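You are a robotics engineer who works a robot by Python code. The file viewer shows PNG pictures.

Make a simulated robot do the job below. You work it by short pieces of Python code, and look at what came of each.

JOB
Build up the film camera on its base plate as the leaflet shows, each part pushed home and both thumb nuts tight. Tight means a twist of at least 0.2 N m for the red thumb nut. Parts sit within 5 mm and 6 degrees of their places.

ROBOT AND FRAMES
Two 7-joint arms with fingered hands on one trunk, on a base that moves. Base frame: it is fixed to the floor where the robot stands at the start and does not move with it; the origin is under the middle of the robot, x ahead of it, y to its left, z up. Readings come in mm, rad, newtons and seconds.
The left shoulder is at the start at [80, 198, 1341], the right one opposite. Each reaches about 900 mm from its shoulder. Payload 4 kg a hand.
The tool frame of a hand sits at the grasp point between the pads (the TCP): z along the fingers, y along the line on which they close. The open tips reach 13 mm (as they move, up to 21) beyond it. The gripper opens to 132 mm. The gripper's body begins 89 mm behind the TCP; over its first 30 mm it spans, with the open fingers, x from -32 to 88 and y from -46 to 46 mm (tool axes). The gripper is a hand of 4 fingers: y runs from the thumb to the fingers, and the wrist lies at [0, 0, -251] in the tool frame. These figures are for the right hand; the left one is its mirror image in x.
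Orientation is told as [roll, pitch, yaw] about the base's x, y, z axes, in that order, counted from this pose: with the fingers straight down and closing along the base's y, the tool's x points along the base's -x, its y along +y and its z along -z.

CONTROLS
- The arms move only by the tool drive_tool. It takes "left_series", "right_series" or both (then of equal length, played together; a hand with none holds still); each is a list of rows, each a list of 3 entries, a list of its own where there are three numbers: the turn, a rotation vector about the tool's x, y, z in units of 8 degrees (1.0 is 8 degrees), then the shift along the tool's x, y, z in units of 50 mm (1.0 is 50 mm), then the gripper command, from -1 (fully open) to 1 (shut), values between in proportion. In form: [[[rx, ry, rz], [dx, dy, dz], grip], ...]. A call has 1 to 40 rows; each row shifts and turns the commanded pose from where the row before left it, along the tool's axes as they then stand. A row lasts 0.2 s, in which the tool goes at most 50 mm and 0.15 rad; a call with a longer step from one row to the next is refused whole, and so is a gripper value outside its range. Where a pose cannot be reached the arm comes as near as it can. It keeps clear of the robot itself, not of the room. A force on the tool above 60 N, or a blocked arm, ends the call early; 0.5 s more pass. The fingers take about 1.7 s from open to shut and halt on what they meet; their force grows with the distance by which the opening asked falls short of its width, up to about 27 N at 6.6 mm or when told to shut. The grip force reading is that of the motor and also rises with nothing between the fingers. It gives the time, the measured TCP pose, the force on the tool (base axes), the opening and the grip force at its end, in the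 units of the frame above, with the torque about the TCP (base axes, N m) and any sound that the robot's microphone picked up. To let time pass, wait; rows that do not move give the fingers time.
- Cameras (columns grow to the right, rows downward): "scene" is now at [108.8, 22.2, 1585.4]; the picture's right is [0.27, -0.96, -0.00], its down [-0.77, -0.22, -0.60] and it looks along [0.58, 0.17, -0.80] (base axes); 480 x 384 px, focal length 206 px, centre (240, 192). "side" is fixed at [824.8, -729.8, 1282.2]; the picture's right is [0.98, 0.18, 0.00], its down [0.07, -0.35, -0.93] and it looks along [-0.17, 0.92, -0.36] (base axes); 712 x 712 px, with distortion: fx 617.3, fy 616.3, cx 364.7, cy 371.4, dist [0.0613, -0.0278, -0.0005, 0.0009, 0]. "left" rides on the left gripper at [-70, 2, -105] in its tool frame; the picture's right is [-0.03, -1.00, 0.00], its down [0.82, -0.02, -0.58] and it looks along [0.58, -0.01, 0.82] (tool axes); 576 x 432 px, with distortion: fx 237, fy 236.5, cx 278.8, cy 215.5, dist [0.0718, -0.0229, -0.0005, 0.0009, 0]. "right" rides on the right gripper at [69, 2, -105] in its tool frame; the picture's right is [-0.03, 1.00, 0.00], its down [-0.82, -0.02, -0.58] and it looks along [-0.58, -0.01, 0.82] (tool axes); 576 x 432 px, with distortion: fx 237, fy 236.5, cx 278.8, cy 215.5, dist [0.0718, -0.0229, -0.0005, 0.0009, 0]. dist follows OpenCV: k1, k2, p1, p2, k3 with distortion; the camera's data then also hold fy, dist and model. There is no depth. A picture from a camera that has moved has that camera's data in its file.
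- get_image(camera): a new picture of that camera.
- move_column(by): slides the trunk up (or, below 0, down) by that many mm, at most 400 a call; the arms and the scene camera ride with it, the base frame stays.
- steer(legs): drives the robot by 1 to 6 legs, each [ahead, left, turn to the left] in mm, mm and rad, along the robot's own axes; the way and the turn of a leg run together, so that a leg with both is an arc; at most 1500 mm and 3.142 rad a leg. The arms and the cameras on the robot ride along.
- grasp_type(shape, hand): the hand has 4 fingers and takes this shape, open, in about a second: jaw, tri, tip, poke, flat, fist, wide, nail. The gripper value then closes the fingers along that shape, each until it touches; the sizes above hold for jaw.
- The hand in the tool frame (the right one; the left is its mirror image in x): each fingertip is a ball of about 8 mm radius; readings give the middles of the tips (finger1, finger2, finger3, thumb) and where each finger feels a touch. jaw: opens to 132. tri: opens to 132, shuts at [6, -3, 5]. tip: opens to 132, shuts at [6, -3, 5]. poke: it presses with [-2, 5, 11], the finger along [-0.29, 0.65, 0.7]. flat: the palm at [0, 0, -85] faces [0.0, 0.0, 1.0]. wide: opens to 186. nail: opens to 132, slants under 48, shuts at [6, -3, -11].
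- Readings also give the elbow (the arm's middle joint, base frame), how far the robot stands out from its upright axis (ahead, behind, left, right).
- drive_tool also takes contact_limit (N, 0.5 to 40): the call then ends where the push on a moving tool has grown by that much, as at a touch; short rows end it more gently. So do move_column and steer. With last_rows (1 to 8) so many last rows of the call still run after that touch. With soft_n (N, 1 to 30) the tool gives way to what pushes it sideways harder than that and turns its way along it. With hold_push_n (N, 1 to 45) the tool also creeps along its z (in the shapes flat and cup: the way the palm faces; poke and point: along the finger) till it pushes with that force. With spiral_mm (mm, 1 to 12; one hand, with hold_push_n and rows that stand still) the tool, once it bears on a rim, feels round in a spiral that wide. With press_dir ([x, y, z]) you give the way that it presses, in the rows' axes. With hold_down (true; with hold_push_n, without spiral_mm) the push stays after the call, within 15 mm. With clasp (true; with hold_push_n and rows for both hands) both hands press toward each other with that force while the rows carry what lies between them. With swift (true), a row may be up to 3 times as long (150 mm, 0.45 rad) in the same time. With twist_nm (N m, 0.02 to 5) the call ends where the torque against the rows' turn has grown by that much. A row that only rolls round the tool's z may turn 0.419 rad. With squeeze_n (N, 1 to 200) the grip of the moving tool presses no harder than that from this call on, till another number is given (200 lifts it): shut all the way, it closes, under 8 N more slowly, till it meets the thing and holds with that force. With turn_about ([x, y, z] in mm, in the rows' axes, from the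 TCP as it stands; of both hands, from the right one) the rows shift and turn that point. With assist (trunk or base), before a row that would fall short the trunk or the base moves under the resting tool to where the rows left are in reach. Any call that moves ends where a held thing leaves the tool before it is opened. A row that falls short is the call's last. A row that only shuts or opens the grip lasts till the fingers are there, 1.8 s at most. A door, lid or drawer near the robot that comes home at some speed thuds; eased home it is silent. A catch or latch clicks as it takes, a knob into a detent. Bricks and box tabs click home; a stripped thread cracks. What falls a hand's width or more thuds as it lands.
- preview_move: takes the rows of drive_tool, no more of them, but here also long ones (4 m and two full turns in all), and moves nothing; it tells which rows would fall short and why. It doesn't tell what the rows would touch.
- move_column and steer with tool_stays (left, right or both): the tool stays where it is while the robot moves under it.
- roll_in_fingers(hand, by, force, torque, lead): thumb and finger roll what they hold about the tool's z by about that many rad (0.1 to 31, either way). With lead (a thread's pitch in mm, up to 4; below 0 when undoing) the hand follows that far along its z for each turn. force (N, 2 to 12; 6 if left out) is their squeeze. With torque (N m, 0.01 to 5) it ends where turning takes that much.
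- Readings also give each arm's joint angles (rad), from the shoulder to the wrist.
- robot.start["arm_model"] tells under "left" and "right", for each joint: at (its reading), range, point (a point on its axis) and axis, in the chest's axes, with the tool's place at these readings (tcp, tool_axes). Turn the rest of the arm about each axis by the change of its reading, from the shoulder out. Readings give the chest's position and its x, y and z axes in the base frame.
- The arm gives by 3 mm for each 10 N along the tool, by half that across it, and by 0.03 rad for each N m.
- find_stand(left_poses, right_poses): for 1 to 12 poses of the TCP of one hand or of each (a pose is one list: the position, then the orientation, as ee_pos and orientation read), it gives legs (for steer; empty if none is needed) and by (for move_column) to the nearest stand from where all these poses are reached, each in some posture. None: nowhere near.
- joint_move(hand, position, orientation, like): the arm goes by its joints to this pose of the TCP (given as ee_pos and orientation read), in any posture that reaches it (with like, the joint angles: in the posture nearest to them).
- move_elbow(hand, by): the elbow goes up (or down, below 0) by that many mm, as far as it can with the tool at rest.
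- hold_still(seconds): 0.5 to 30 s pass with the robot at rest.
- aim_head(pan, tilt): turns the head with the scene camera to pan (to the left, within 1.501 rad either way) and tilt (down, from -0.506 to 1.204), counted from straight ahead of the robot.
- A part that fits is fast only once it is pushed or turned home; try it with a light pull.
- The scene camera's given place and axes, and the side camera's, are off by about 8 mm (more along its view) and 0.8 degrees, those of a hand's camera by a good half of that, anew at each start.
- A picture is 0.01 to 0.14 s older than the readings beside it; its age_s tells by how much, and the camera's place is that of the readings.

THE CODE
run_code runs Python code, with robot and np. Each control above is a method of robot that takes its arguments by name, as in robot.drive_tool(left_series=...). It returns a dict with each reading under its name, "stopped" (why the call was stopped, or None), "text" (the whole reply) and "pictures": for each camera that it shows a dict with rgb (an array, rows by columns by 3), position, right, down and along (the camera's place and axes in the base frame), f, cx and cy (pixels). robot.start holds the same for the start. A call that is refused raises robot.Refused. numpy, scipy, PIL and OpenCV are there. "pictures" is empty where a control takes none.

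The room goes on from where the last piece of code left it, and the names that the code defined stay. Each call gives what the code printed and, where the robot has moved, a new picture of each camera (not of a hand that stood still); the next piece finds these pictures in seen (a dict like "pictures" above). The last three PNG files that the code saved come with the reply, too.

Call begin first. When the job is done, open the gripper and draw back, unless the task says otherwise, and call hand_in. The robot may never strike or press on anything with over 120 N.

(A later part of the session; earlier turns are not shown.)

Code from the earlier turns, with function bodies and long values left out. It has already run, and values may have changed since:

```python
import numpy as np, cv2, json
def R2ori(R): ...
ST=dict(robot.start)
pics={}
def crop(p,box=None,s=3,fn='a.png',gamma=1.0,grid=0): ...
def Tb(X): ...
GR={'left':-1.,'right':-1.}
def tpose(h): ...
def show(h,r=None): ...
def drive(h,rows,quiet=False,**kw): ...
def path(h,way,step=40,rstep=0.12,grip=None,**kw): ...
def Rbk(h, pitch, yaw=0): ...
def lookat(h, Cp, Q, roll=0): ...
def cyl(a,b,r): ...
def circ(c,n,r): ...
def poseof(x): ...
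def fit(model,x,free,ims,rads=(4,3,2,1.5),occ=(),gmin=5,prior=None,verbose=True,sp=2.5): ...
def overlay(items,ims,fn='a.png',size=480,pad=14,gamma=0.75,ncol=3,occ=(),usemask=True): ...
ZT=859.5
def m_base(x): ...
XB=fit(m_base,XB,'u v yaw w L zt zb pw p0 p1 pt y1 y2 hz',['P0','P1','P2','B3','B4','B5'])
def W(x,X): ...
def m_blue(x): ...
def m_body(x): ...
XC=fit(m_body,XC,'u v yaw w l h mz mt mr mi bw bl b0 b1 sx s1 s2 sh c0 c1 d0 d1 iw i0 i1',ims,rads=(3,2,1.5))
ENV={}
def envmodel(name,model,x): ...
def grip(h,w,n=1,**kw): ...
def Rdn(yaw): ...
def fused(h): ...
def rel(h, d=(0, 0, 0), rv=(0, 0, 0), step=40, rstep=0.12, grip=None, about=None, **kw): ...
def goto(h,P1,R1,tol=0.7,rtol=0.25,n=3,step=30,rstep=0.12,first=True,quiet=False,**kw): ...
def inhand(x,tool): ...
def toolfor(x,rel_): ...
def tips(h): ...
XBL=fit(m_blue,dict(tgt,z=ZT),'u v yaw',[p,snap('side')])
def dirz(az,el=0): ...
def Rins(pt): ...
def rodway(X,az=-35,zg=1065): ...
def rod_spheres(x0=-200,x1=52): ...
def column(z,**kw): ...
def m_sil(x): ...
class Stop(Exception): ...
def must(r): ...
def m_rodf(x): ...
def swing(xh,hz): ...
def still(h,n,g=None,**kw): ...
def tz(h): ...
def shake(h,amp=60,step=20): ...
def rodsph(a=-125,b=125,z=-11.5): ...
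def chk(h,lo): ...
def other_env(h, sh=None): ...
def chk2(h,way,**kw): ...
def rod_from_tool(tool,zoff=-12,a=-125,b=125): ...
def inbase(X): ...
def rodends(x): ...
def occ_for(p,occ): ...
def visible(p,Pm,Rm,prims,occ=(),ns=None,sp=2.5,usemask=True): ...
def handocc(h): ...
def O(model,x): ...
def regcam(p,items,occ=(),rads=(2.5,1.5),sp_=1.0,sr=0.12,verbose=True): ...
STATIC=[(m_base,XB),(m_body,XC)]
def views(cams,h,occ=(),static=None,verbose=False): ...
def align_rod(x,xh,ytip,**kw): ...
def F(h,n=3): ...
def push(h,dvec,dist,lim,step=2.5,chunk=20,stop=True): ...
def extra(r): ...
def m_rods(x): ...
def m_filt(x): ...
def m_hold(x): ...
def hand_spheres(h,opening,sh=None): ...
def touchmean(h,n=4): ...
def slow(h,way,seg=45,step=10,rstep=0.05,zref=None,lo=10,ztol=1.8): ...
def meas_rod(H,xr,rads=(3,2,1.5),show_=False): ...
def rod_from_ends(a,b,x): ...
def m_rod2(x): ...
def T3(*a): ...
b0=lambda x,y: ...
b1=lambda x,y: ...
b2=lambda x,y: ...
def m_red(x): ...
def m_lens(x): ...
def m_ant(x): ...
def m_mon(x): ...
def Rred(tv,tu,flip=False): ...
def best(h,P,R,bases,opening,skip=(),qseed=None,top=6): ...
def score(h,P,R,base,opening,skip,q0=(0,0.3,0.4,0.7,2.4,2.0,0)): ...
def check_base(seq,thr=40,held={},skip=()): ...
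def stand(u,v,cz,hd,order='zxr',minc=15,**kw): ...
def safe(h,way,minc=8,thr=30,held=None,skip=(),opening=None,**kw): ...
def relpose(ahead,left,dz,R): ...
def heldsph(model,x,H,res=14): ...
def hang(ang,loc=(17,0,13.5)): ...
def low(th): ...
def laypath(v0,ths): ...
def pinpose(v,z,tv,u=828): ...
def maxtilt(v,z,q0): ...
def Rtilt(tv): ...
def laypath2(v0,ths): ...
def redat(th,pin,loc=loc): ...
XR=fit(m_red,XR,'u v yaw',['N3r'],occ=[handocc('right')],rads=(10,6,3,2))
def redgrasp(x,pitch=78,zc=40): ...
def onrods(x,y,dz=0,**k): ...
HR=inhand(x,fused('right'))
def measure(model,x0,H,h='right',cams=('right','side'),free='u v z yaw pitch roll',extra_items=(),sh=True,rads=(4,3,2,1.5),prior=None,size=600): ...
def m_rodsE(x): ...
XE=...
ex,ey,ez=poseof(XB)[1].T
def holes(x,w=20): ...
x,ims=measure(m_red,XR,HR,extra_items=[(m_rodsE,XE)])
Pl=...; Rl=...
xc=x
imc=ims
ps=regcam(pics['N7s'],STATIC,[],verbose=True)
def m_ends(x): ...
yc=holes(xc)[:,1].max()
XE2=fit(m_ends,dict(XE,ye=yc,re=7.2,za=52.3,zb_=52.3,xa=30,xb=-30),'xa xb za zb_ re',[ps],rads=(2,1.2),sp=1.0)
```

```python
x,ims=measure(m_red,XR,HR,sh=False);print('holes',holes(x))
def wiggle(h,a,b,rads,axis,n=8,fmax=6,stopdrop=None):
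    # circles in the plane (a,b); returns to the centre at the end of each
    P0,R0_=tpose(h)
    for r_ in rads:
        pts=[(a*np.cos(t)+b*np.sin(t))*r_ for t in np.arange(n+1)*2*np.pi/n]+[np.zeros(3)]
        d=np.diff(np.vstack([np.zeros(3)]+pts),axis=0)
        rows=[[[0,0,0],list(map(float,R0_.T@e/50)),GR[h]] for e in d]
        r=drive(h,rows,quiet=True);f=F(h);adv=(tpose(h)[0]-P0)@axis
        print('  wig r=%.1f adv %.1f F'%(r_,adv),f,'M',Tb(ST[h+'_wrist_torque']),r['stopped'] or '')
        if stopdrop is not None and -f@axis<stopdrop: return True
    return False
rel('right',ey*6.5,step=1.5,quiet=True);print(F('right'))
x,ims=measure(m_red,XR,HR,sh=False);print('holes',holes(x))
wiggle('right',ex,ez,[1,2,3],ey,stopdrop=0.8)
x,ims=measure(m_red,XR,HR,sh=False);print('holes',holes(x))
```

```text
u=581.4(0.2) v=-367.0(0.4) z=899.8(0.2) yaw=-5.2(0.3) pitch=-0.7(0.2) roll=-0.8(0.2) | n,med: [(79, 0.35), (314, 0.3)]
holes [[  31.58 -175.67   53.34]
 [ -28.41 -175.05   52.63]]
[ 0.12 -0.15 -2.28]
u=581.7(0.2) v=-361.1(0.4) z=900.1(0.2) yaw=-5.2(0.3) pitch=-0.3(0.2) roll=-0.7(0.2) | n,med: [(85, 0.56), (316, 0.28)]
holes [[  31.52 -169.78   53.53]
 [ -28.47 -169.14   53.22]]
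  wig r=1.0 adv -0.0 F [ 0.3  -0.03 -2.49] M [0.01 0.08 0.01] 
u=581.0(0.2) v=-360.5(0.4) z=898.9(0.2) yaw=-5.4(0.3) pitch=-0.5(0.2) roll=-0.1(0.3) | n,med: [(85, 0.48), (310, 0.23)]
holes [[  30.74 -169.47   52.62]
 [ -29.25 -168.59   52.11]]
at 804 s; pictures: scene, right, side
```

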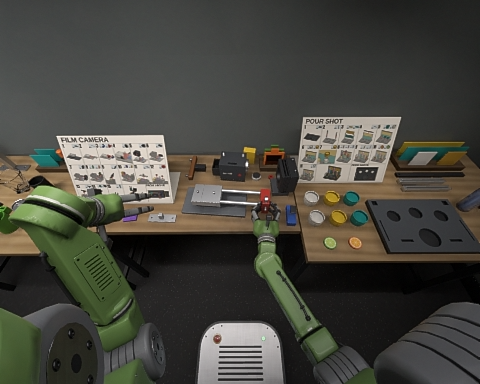

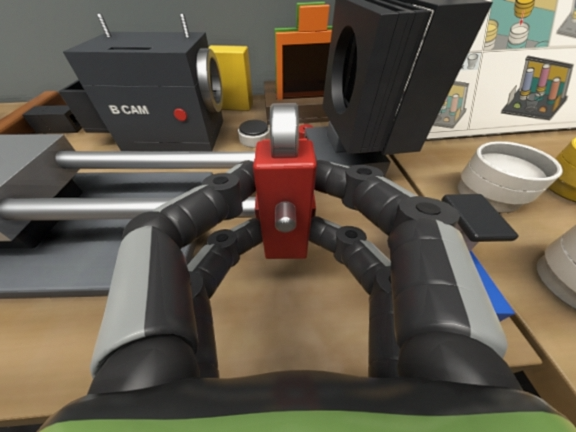

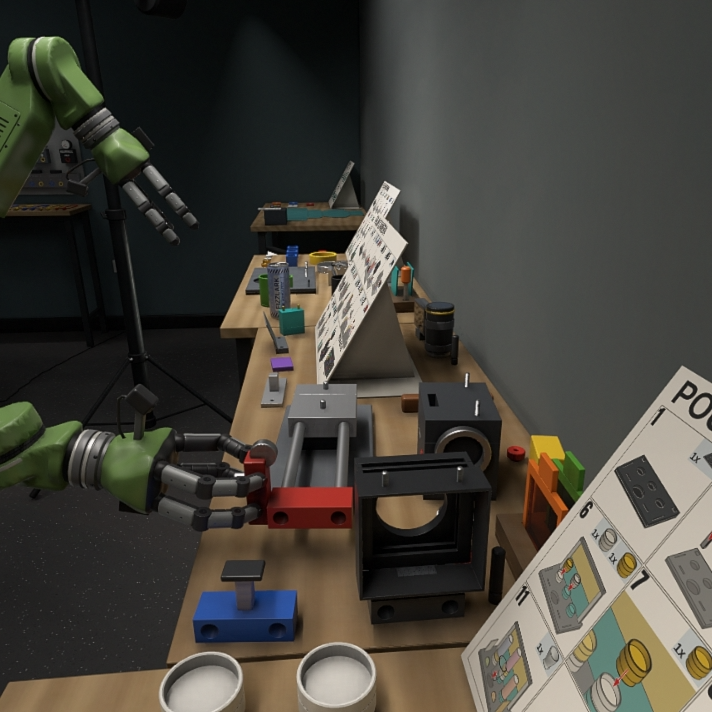

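```python
for i in range(5):
    r=rel('right',ey*2,step=1,quiet=True);f=F('right');print(inbase(tpose('right')[0]),f,Tb(ST['right_wrist_torque']))
    if -f@ey>2.5: break
x,ims=measure(m_red,XR,HR,extra_items=[(m_rodsE,XE)]);print('holes',holes(x))
```

```text
[ -58.89 -185.99   82.2 ] [-0.07  0.03 -2.64] [ 0.02  0.11 -0.01]
[ -57.69 -183.07   82.4 ] [-0.03  0.11 -2.49] [ 0.01  0.11 -0.01]
[ -58.88 -181.92   81.1 ] [-0.   -0.37 -2.79] [0.01 0.09 0.01]
[ -58.35 -180.29   81.1 ] [-0.12 -0.26 -2.56] [-0.03  0.09  0.  ]
[ -59.88 -177.74   81.5 ] [-0.13  0.11 -2.27] [ 0.03  0.11 -0.01]
u=582.2(0.2) v=-349.8(0.5) z=899.4(0.2) yaw=-5.5(0.3) pitch=-0.3(0.2) roll=0.2(0.3) | n,med: [(83, 0.54), (313, 0.27)]
holes [[  31.14 -158.84   53.12]
 [ -28.85 -157.9    52.81]]
at 811 s; pictures: scene, right, side, a.png
```

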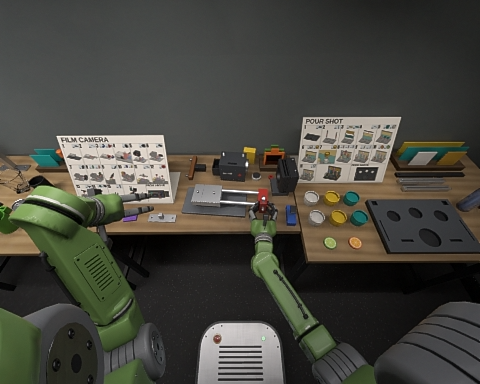

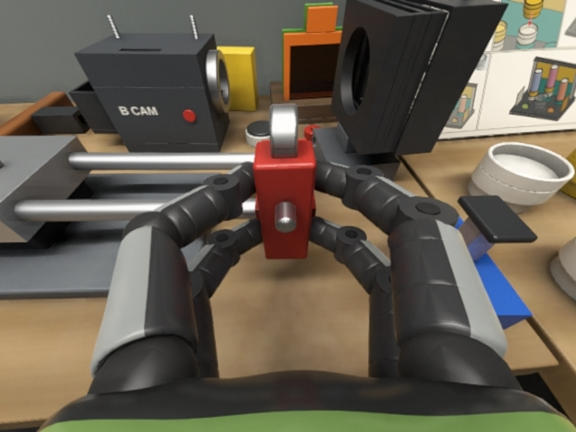

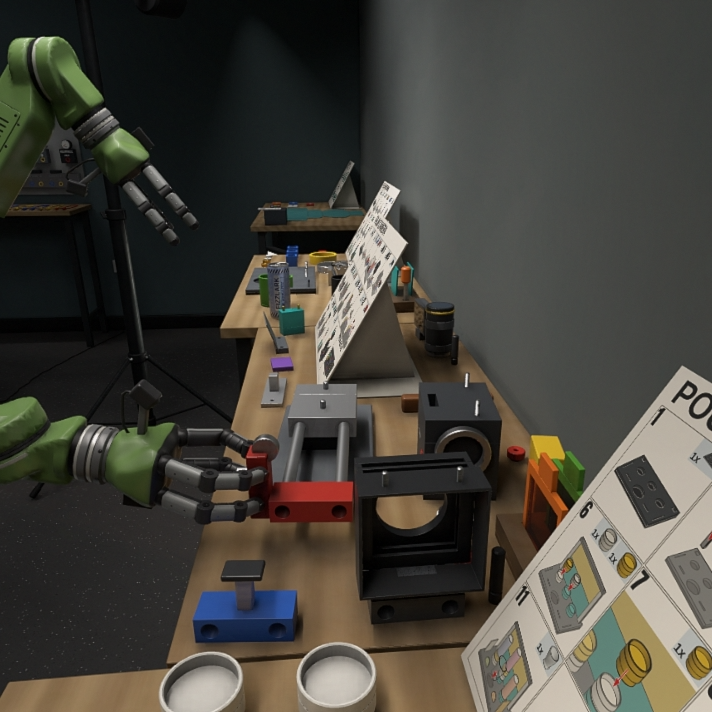

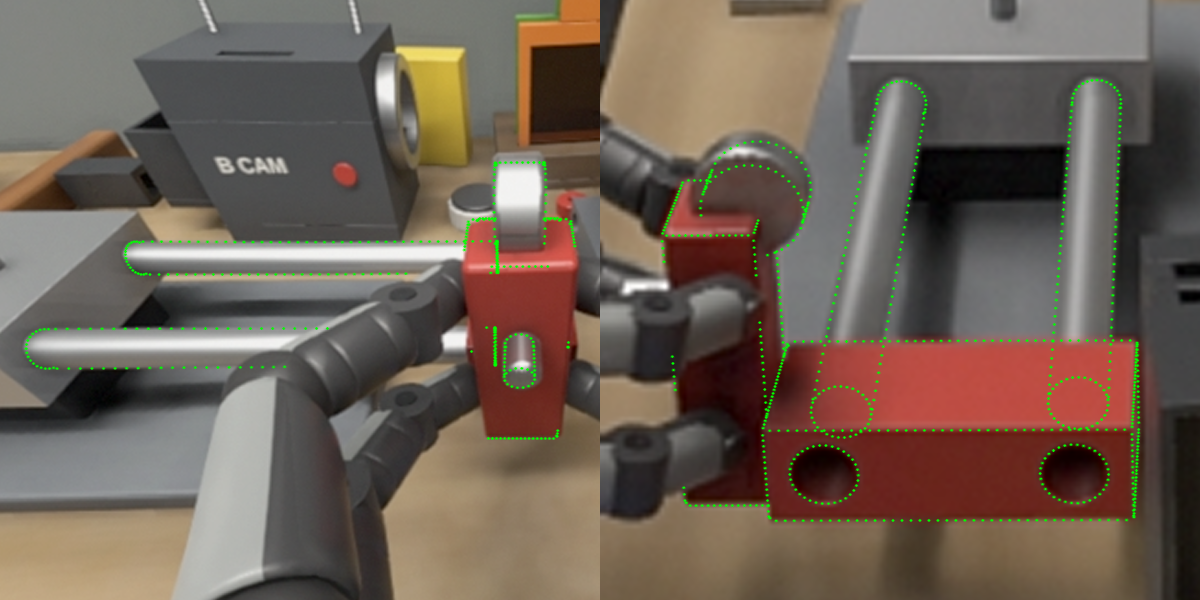

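```python
def slide(h,axis,dist,w,lim=5,chunk=15,step=3,gain=0.2,extra_d=(0,0,0),fstop=None):
    axis=np.array(axis,float);P0=tpose(h)[0];done=0;corr=np.zeros(3)
    while done<dist-1e-6:
        c=min(chunk,dist-done);r=rel(h,axis*c+corr+np.array(extra_d)*c/dist,step=step,contact_limit=lim,quiet=True);done+=c
        st=r['stopped'];f=F(h)+[0,0,w];lat=f-axis*(f@axis);corr=np.clip(lat*gain,-1,1)*(np.abs(lat)>1)
        print('  adv %.1f ax %.1f lat'%((tpose(h)[0]-P0)@axis,-f@axis),lat,'M',Tb(ST[h+'_wrist_torque']),'op',ST[h+'_opening'],'STOP '+st[:70] if st else '')
        if st: return False
    return True
rel('right',rv=(0,0,0.8),about=W(x,[0,15,13]),quiet=True)
slide('right',ey,140,2.5,extra_d=-ex*0.7+ez*0.8)
x,ims=measure(m_red,XR,HR,sh=False);print('holes',holes(x))
```

```text
adv 18.2 ax 0.6 lat [ 0.22 -0.02  1.75] M [-0.01  0.04 -0.03] op 24.3 
  adv 31.1 ax 0.0 lat [ 0.04 -0.   -0.19] M [0.03 0.05 0.  ] op 24.4 
  adv 46.4 ax -0.1 lat [ 0.05 -0.    0.23] M [0.   0.12 0.01] op 24.4 
  adv 60.6 ax 0.2 lat [-0.2   0.02  1.48] M [ 0.03  0.04 -0.03] op 24.4 
  adv 75.6 ax 0.5 lat [-0.21  0.02  1.74] M [ 0.01  0.05 -0.04] op 24.4 
  adv 90.9 ax 0.3 lat [-0.03  0.    2.17] M [ 0.02  0.01 -0.04] op 24.4 
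  adv 106.4 ax 0.1 lat [ 0.5  -0.04  0.61] M [0.04 0.04 0.02] op 24.3 
  adv 122.7 ax 0.1 lat [ 0.7  -0.06  1.42] M [ 0.02  0.02 -0.02] op 24.3 
  adv 136.1 ax 0.4 lat [ 1.83 -0.15  1.32] M [ 0.02 -0.01 -0.13] op 24.3 
  adv 142.5 ax 0.5 lat [ 1.03 -0.08  1.42] M [ 0.04  0.04 -0.02] op 24.3 
u=592.5(0.2) v=-209.4(0.5) z=900.4(0.2) yaw=-4.2(0.3) pitch=-0.6(0.2) roll=-0.1(0.3) | n,med: [(81, 0.47), (296, 0.24)]
holes [[ 29.74 -17.31  54.24]
 [-30.26 -17.75  53.56]]
at 835 s; pictures: scene, right, side
```

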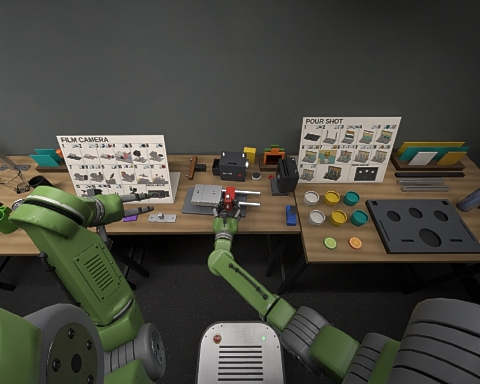

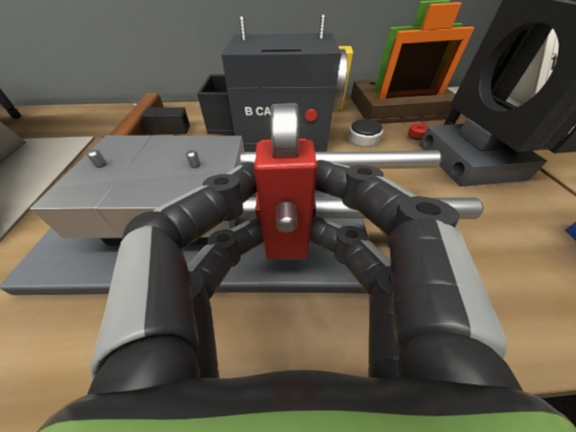

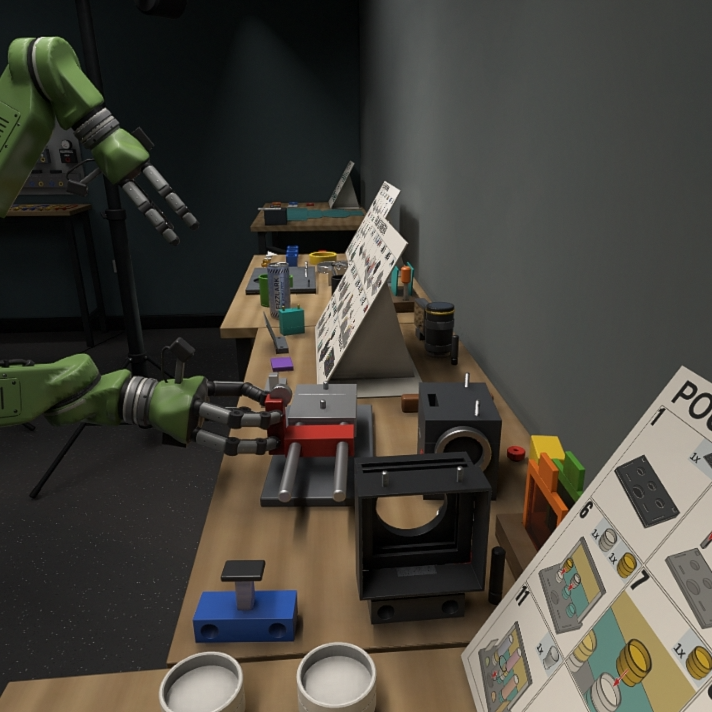

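```python
slide('right',ey,24,2.5,lim=5,chunk=12,step=2)
x,ims=measure(m_red,XR,HR,extra_items=[(m_base,XB)]);print('holes',holes(x));tips('right');print(ST.get('sound'))
```

```text
adv 9.3 ax 0.9 lat [ 0.47 -0.04  3.97] M [ 0.05 -0.03 -0.06] op 24.3 
  adv 17.8 ax 2.0 lat [-0.49  0.04  2.15] M [-0.01  0.01 -0.13] op 24.4 STOP stopped in row 7 (right hand): the force on the tool changed by as muc
u=594.1(0.2) v=-192.0(0.6) z=900.3(0.2) yaw=-4.5(0.4) pitch=-0.7(0.2) roll=-0.8(0.4) | n,med: [(72, 0.41), (262, 0.24)]
holes [[ 29.99   0.23  53.84]
 [-30.01   0.1   53.11]]
tips [[18.0, 18.6, 3.3], [-17.5, 18.7, 5.1], [-18.1, -17.6, 3.8], [18.3, -17.9, 4.7]] touch None
None
at 840 s; pictures: scene, right, side, a.png
```

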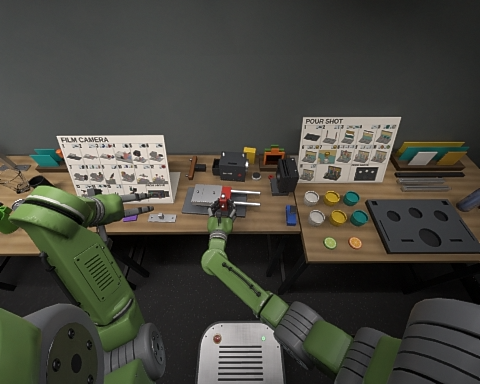

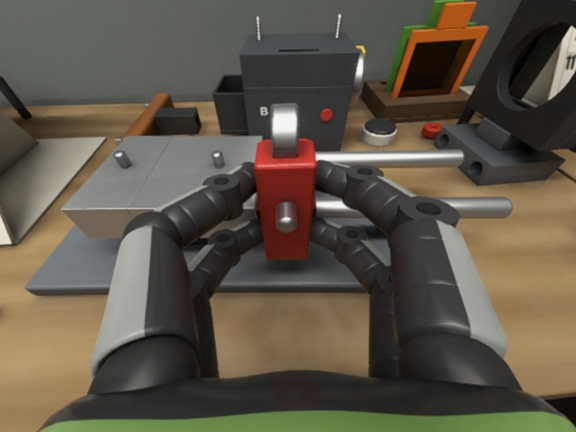

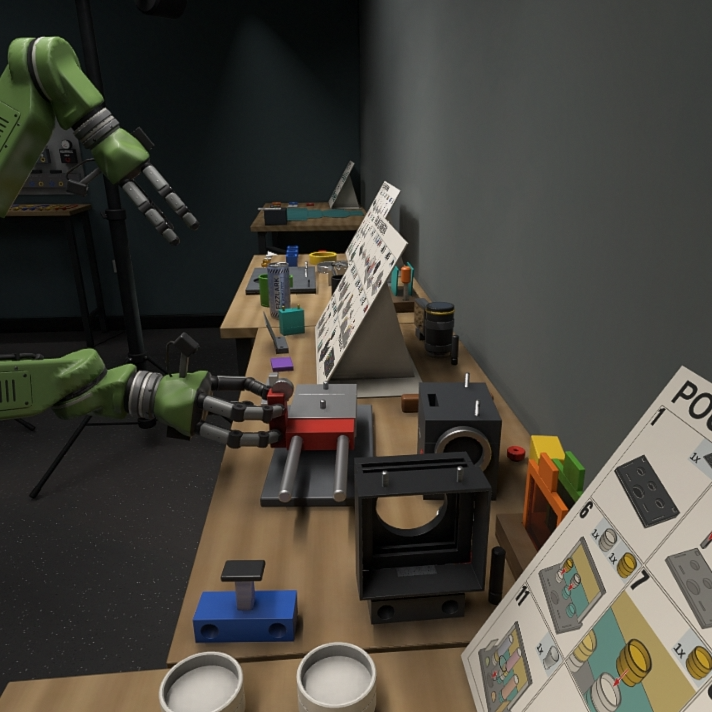

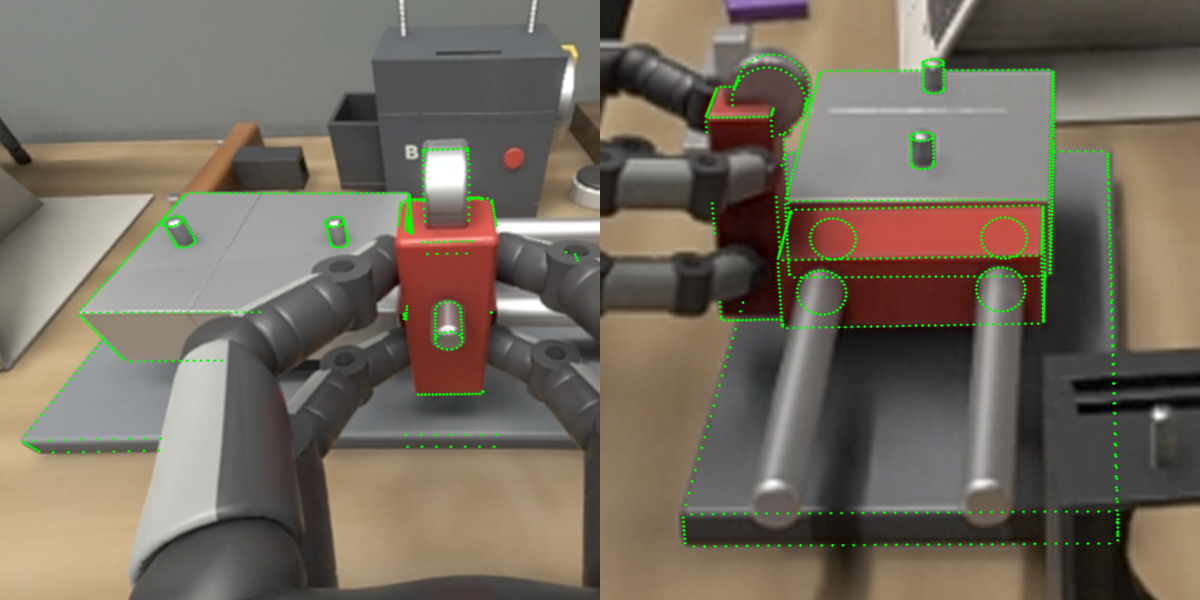

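```python
grip('right',36,n=2,quiet=True);P,R=tpose('right');must(rel('right',-R[:,2]*45,step=10,quiet=True,contact_limit=5))
ims,oc=views(['right','side'],'right',occ=[O(m_red,x)])
XR2=fit(m_red,x,'u v z yaw pitch roll',ims,occ=oc[:1]+[O(m_base,XB)],prior=dict(u=2,v=2,z=2,yaw=1,pitch=1,roll=1));print(holes(XR2));envmodel('red',m_red,XR2)
overlay([(m_red,XR2),(m_blue,XBL)],ims[1:],size=800,occ=oc[:1]);crop(ims[0],s=2,fn='b.png')
```

```text
u=594.5(0.2) v=-191.8(0.4) z=899.8(0.2) yaw=-5.1(0.3) pitch=-0.7(0.2) roll=0.8(0.2) | n,med: [(169, 0.43), (306, 0.28)]
[[ 30.6   -0.29  53.92]
 [-29.39   0.24  53.23]]
at 844 s; pictures: scene, right, side, a.png, b.png
```

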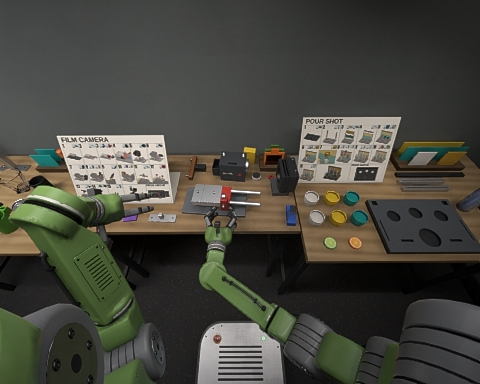

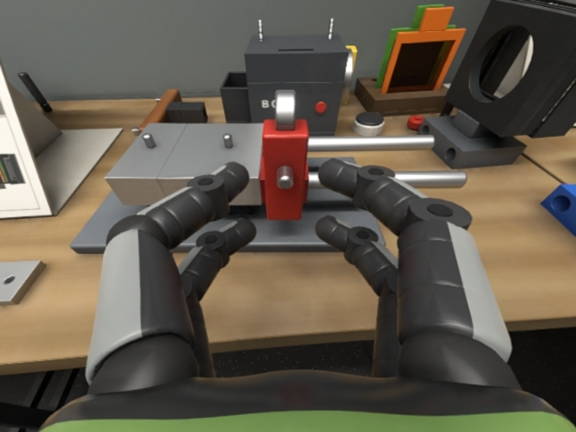

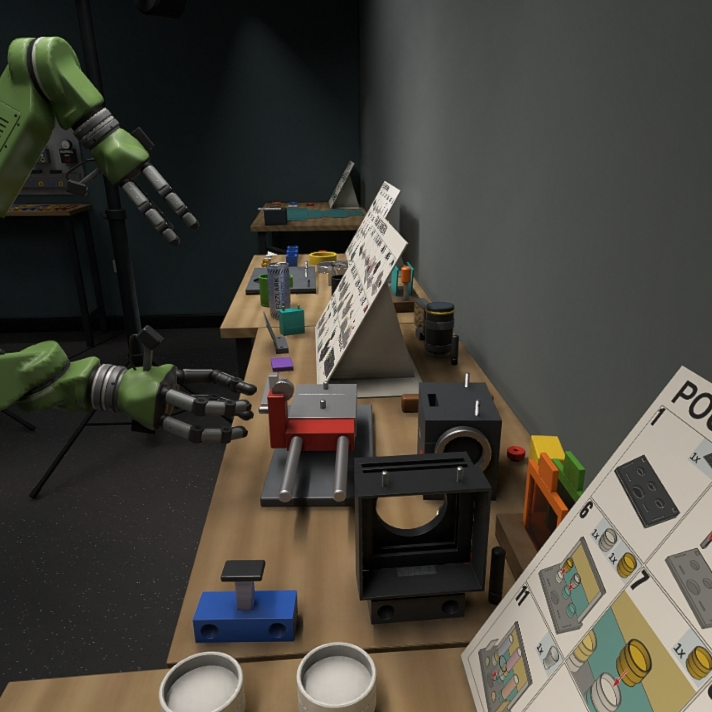

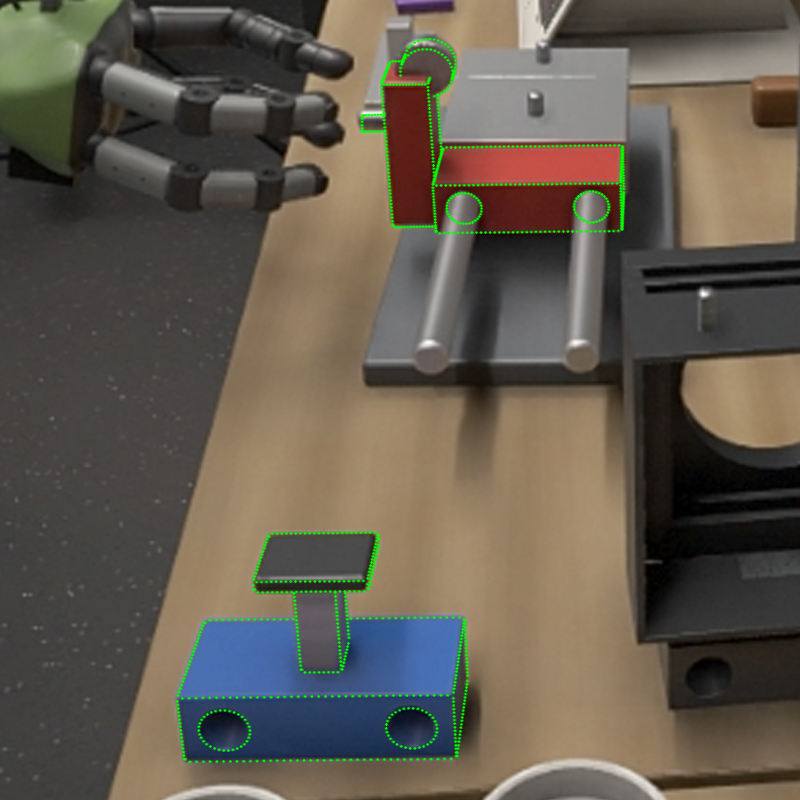

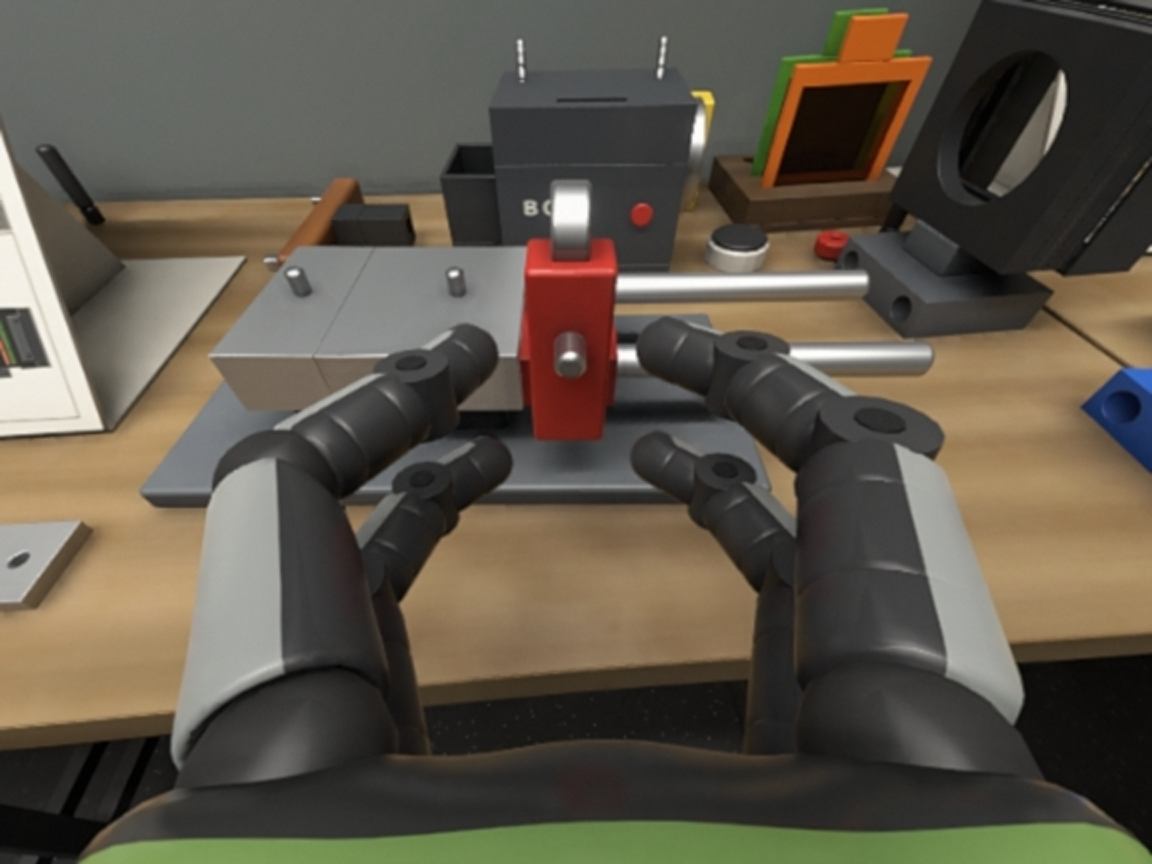

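```python
STATIC=[(m_base,XB),(m_body,XC),(m_red,XR2)]
def bluegrasp(x,zc=46):
    Pm,Rm=poseof(x);R=Rm@Rdn(0);return W(x,[0,0,zc])-R@[18,0,5],R
Pg,Rg=bluegrasp(XBL);P,R=tpose('right')
way=[(P+[-20,-40,70],R),(np.array([520,-380,1040.]),Rbk('right',10,-5)),(np.array([520,-400,1040.]),Rdn(85)),(Pg+[0,0,110],Rg),(Pg+[0,0,40],Rg)]
safe('right',way,opening=50,step=35)
grip('right',44,quiet=True);goto('right',Pg+[0,0,35],Rg,n=1)
ims,oc=views(['right','side'],'right',occ=[O(m_blue,XBL)])
XBL=fit(m_blue,XBL,'u v yaw',ims,occ=oc[:1]);overlay([(m_blue,XBL)],ims,size=500,occ=oc[:1])
Pg,Rg=bluegrasp(XBL);chk2('right',[(Pg,Rg)],opening=44)
```

```text
check right IKfail [] near {'red': (27, 0, 'finger'), 'blue': (21, 4, 'finger')} q_end [0.04 0.34 0.43 1.08 2.27 2.34 0.74]
right T-pos [ 542.78 -470.63  951.2 ] ori [-0.17 -0.17 -4.3 ] F [ 0.   0.  -0.6] M [0.02 0.02 0.02] open 37.3 gf 0.0 q [0.04 0.36 0.39 1.11 2.25 2.36 0.72] 
right at [ 538.95 -472.67  944.61] err [0.73 0.2  0.89] [-0.18 -0.41  0.01] F [-0.34  0.62 -0.4 ] q [0.04 0.35 0.39 1.11 2.27 2.36 0.73] chestz 1406.9
u=521.6(0.1) v=-471.1(0.1) yaw=-4.4(0.2) | n,med: [(210, 0.29), (255, 0.24)]
check right IKfail [] near {'blue': (10, 0, 'finger'), 'cupsR': (19, 0, 'finger')} q_end [0.05 0.38 0.29 1.09 2.37 2.19 0.83]
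at 856 s; pictures: scene, right, side, a.png
```

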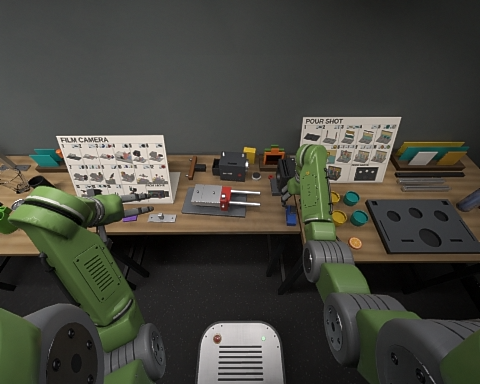

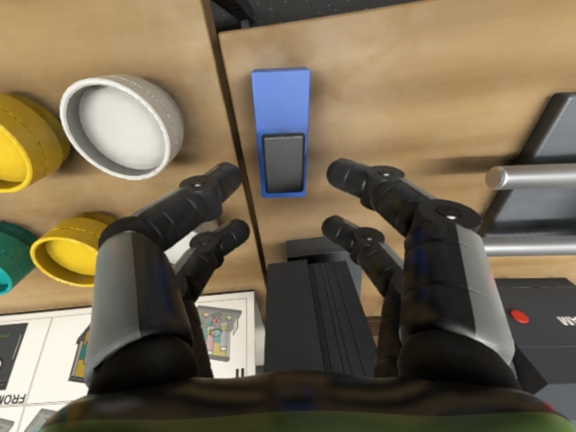

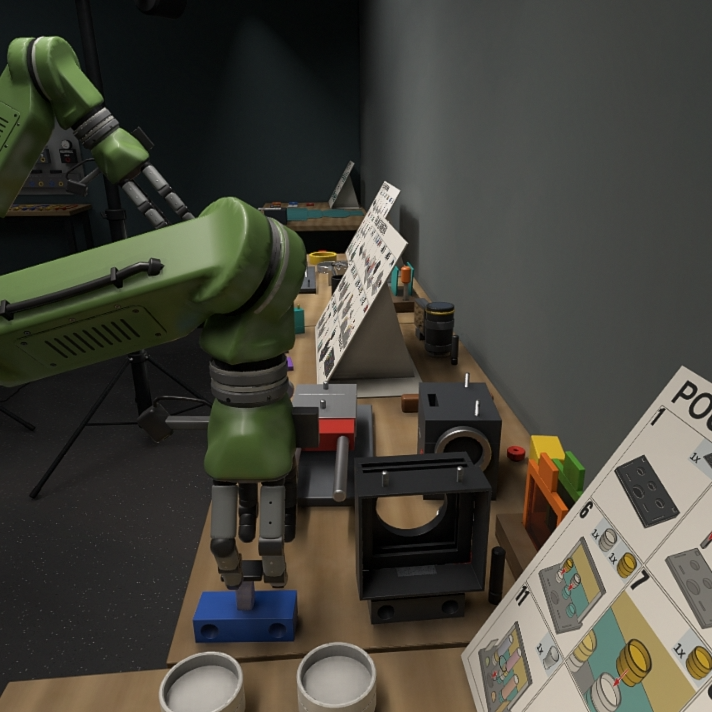

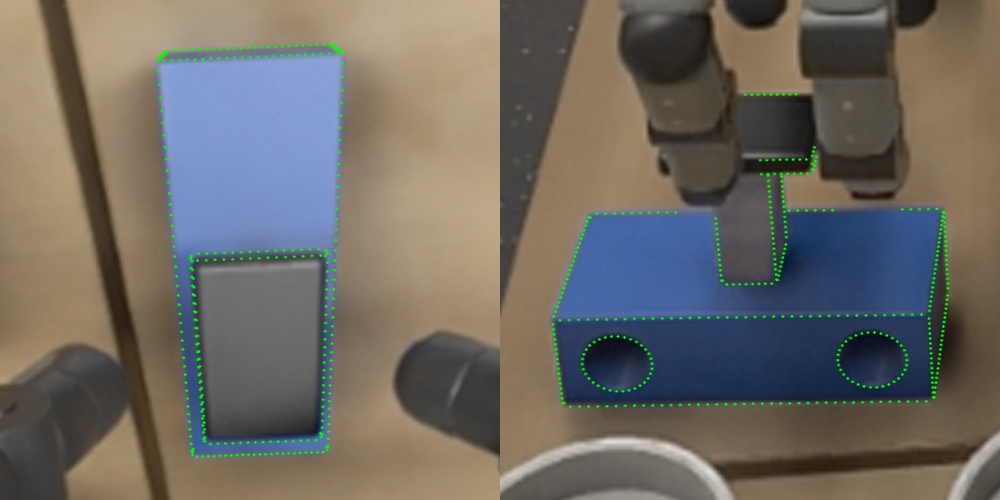

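```python
goto('right',Pg,Rg,step=8,contact_limit=4,n=1)
grip('right',22,n=2,quiet=True);grip('right',None,n=1,squeeze_n=16);print(touchmean('right'));tips('right');print(F('right'))
must(rel('right',[0,0,12],step=4,quiet=True));print(F('right'),tz('right'))
HB=inhand(dict(XBL,z=ZT+12),fused('right'))
x,ims=measure(m_blue,XBL,HB,size=500);HB=inhand(x,fused('right'));Pm,Rm=poseof(x);Pt,Rt=tpose('right');print((np.array(ST['right_fingertips'])@Rt.T+Pt-Pm)@Rm)
```

```text
right at [ 539.52 -472.58  910.88] err [-0.02  0.13 -0.38] [ 0.21 -0.2  -0.18] F [ 0.37  0.21 -0.6 ] q [0.04 0.37 0.3  1.1  2.36 2.2  0.82] chestz 1406.9
right T-pos [ 539.42 -471.85  912.5 ] ori [-0.23  0.17 -4.24] F [-0.1   0.03  0.1 ] M [ 0.05 -0.02  0.  ] open 9.9 gf 2.9 q [0.04 0.37 0.3  1.1  2.36 2.2  0.82] 
[[18.07  8.15  4.92]
 [  nan   nan   nan]
 [  nan   nan   nan]
 [19.27 -8.17  4.83]]
tips [[17.5, 13.5, 3.8], [-18.0, 4.8, 4.0], [-17.1, -5.5, 4.5], [18.2, -13.3, 5.1]] touch [[18.1, 8.1, 5.0], None, None, [19.1, -7.8, 4.5]]
[-0.13 -0.2  -0.14]
[-0.01  0.34 -1.21] n=2 open 8.2 gf 16.3 touch z [4.6, 5.0]
u=521.2(0.1) v=-470.4(0.2) z=873.5(0.2) yaw=-4.0(0.3) pitch=0.3(0.2) roll=0.4(0.4) | n,med: [(100, 0.44), (218, 0.28)]
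[[  0.01  14.06  48.51]
 [ 35.46   5.19  48.46]
 [ 34.51  -5.11  48.07]
 [ -0.82 -12.75  47.5 ]]
at 868 s; pictures: scene, right, side, a.png
```

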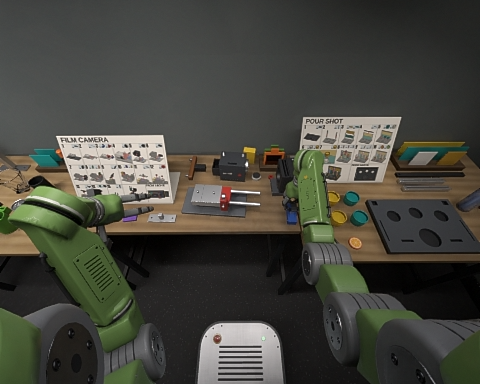

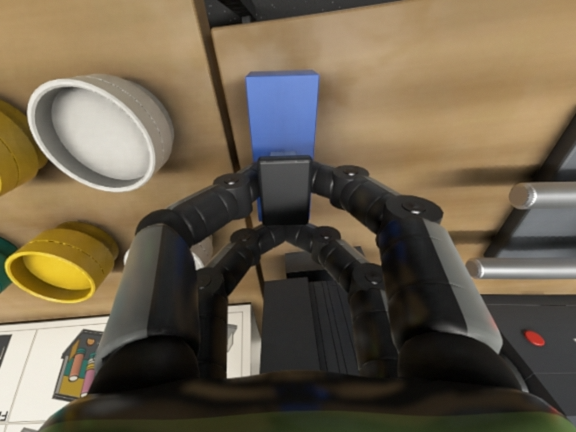

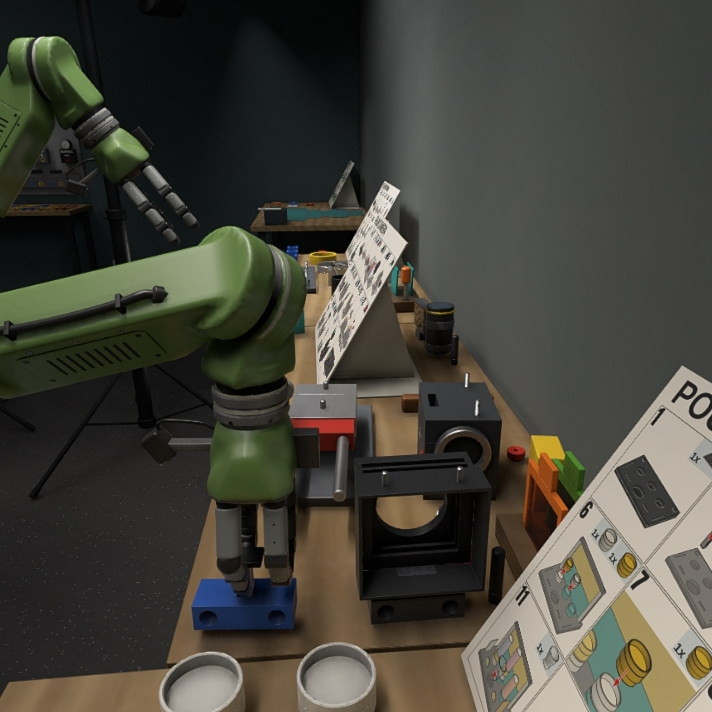

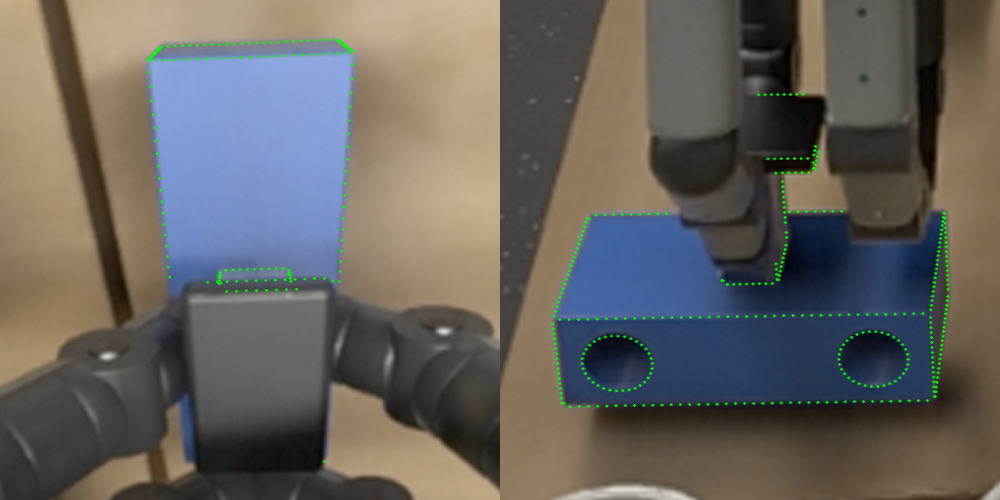

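```python
ENV.pop('blue',None);hs=heldsph(m_blue,XBL,HB)
xa=onrods(XBL,-193,-0.6);w2=toolfor(xa,HB);w1=(w2[0]-ex*45,w2[1])
f,w,qs=chk2('right',[w1,w2],held=hs,thr=25)
assert not f and min(v[0] for v in w.values())>2
must(path('right',[w1],step=10,quiet=True));must(path('right',[w2],step=6,quiet=True,contact_limit=4));print(tz('right'))
x,ims=measure(m_blue,XBL,HB,sh=False);print(holes(x,17.8))
def m_rodsE(x): return [cyl([30,-40,53.7],[x['xa'],x['ye'],x['za']],7.5),cyl([-30,-40,53.7],[x['xb'],x['ye'],x['zb_']],7.5)]
XE=fit(m_rodsE,dict(XE,ye=-169,xa=30,xb=-30,za=52.7,zb_=52.7),'xa xb za zb_ ye',ims,occ=[handocc('right'),O(m_blue,x),O(m_base,XB),O(m_red,XR2)],rads=(2.5,1.5),prior=dict(xa=2,xb=2,za=1,zb_=1))
overlay([(m_blue,x),(m_rodsE,XE)],ims,size=600,occ=[handocc('right')])
```

```text
check right IKfail [] near {'table': (18, 0, 'held'), 'rods': (7, 1, 'held'), 'mb': (8, 1, 'finger')} q_end [-0.16  0.69  0.17  0.86  2.4   2.12  1.08]
n=2 open 8.2 gf 15.9 touch z [4.7, 5.2]
u=580.6(0.1) v=-364.1(0.3) z=897.7(0.2) yaw=-4.9(0.3) pitch=-0.1(0.2) roll=0.3(0.5) | n,med: [(106, 0.25), (253, 0.36)]
[[  30.53 -175.15   51.36]
 [ -29.47 -174.8    51.26]]
xa=29.2(1.0) xb=-30.4(0.3) za=52.3(1.8) zb_=52.0(1.4) ye=-168.0(0.4) | n,med: [(124, 0.21), (9, 0.43)]
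at 873 s; pictures: scene, right, side, a.png
```

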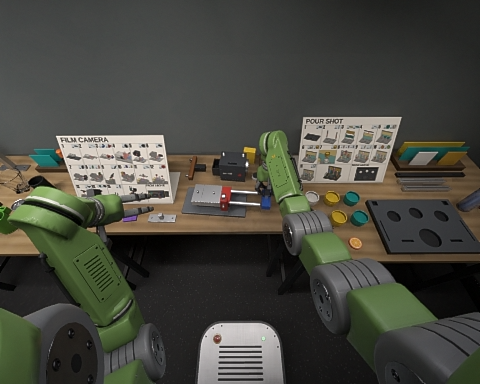

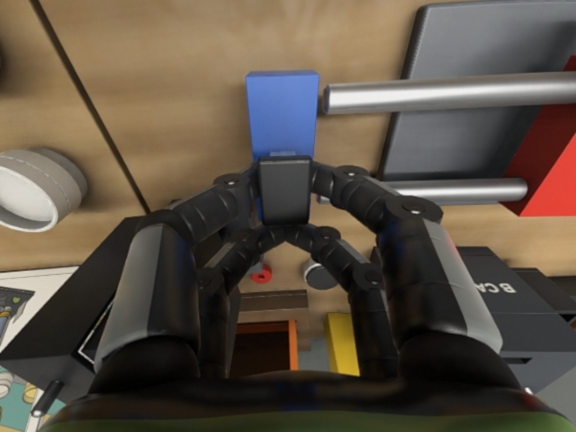

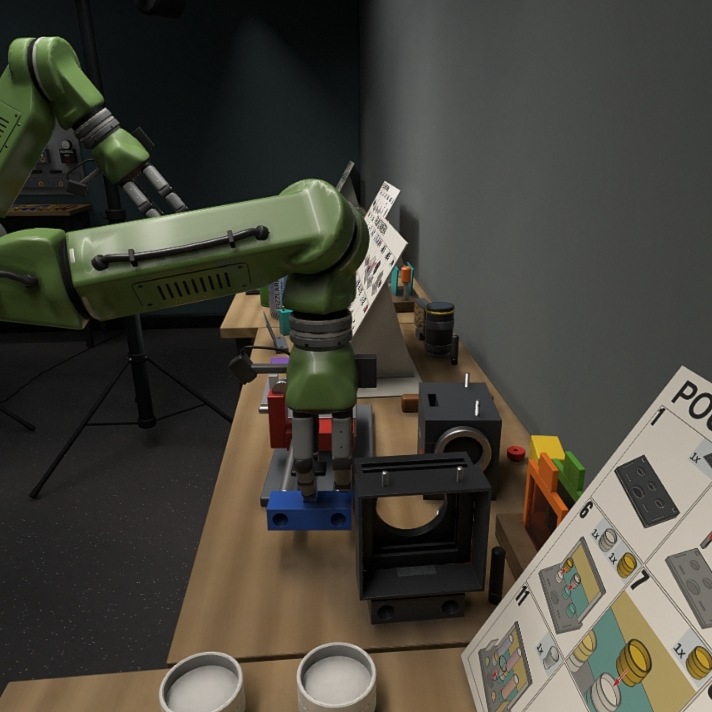

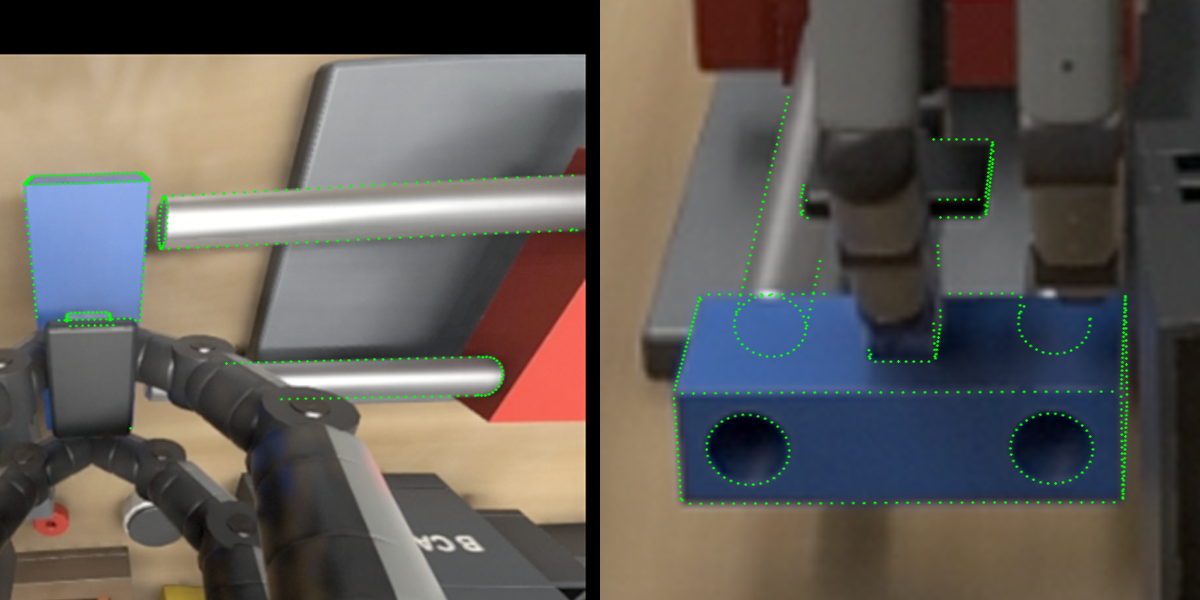

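```python
rel('right',-ex*0.7+ez*1.0+ey*3.5,step=2,quiet=True);still('right',2,quiet=True)
x,ims=measure(m_blue,XBL,HB,sh=False);print(holes(x,17.8))
for i in range(5):
    r=rel('right',ey*1.5,step=1,quiet=True);f=F('right');x,ims=measure(m_blue,XBL,HB,sh=False);print(holes(x,17.8).ravel(),f)
    if -f@ey>1.0: break
```

```text
u=580.8(0.1) v=-360.6(0.3) z=899.2(0.2) yaw=-5.4(0.3) pitch=-0.4(0.2) roll=-0.0(0.6) | n,med: [(105, 0.39), (253, 0.46)]
[[  30.55 -171.78   52.95]
 [ -29.44 -170.96   52.51]]
u=580.2(0.1) v=-359.3(0.3) z=899.6(0.2) yaw=-5.1(0.3) pitch=-0.3(0.2) roll=-0.3(0.5) | n,med: [(105, 0.25), (253, 0.2)]
[  29.78 -170.38   53.14  -30.21 -169.81   52.84] [ 0.04 -0.03 -1.8 ]
u=580.1(0.1) v=-357.6(0.3) z=899.5(0.2) yaw=-4.8(0.3) pitch=-0.2(0.2) roll=0.3(0.5) | n,med: [(105, 0.21), (245, 0.27)]
[  29.46 -168.65   53.18  -30.54 -168.43   52.98] [-0.38  0.01 -1.47]
u=581.0(0.1) v=-357.3(0.3) z=900.0(0.2) yaw=-5.1(0.3) pitch=-0.4(0.2) roll=-0.1(0.6) | n,med: [(105, 0.34), (248, 0.42)]
[  30.43 -168.34   53.65  -29.56 -167.81   53.19] [ 0.08  0.01 -1.85]
u=580.7(0.1) v=-355.5(0.3) z=899.4(0.2) yaw=-5.3(0.3) pitch=-0.2(0.2) roll=-0.2(0.5) | n,med: [(106, 0.27), (255, 0.29)]
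[  30.09 -166.59   52.97  -29.91 -165.86   52.77] [-0.21 -0.   -1.4 ]
u=580.7(0.1) v=-353.7(0.3) z=899.4(0.2) yaw=-4.9(0.3) pitch=-0.1(0.2) roll=0.1(0.5) | n,med: [(106, 0.21), (259, 0.33)]
[  29.83 -164.75   52.95  -30.17 -164.44   52.86] [-0.03  0.03 -1.56]
at 882 s; pictures: scene, right, side
```

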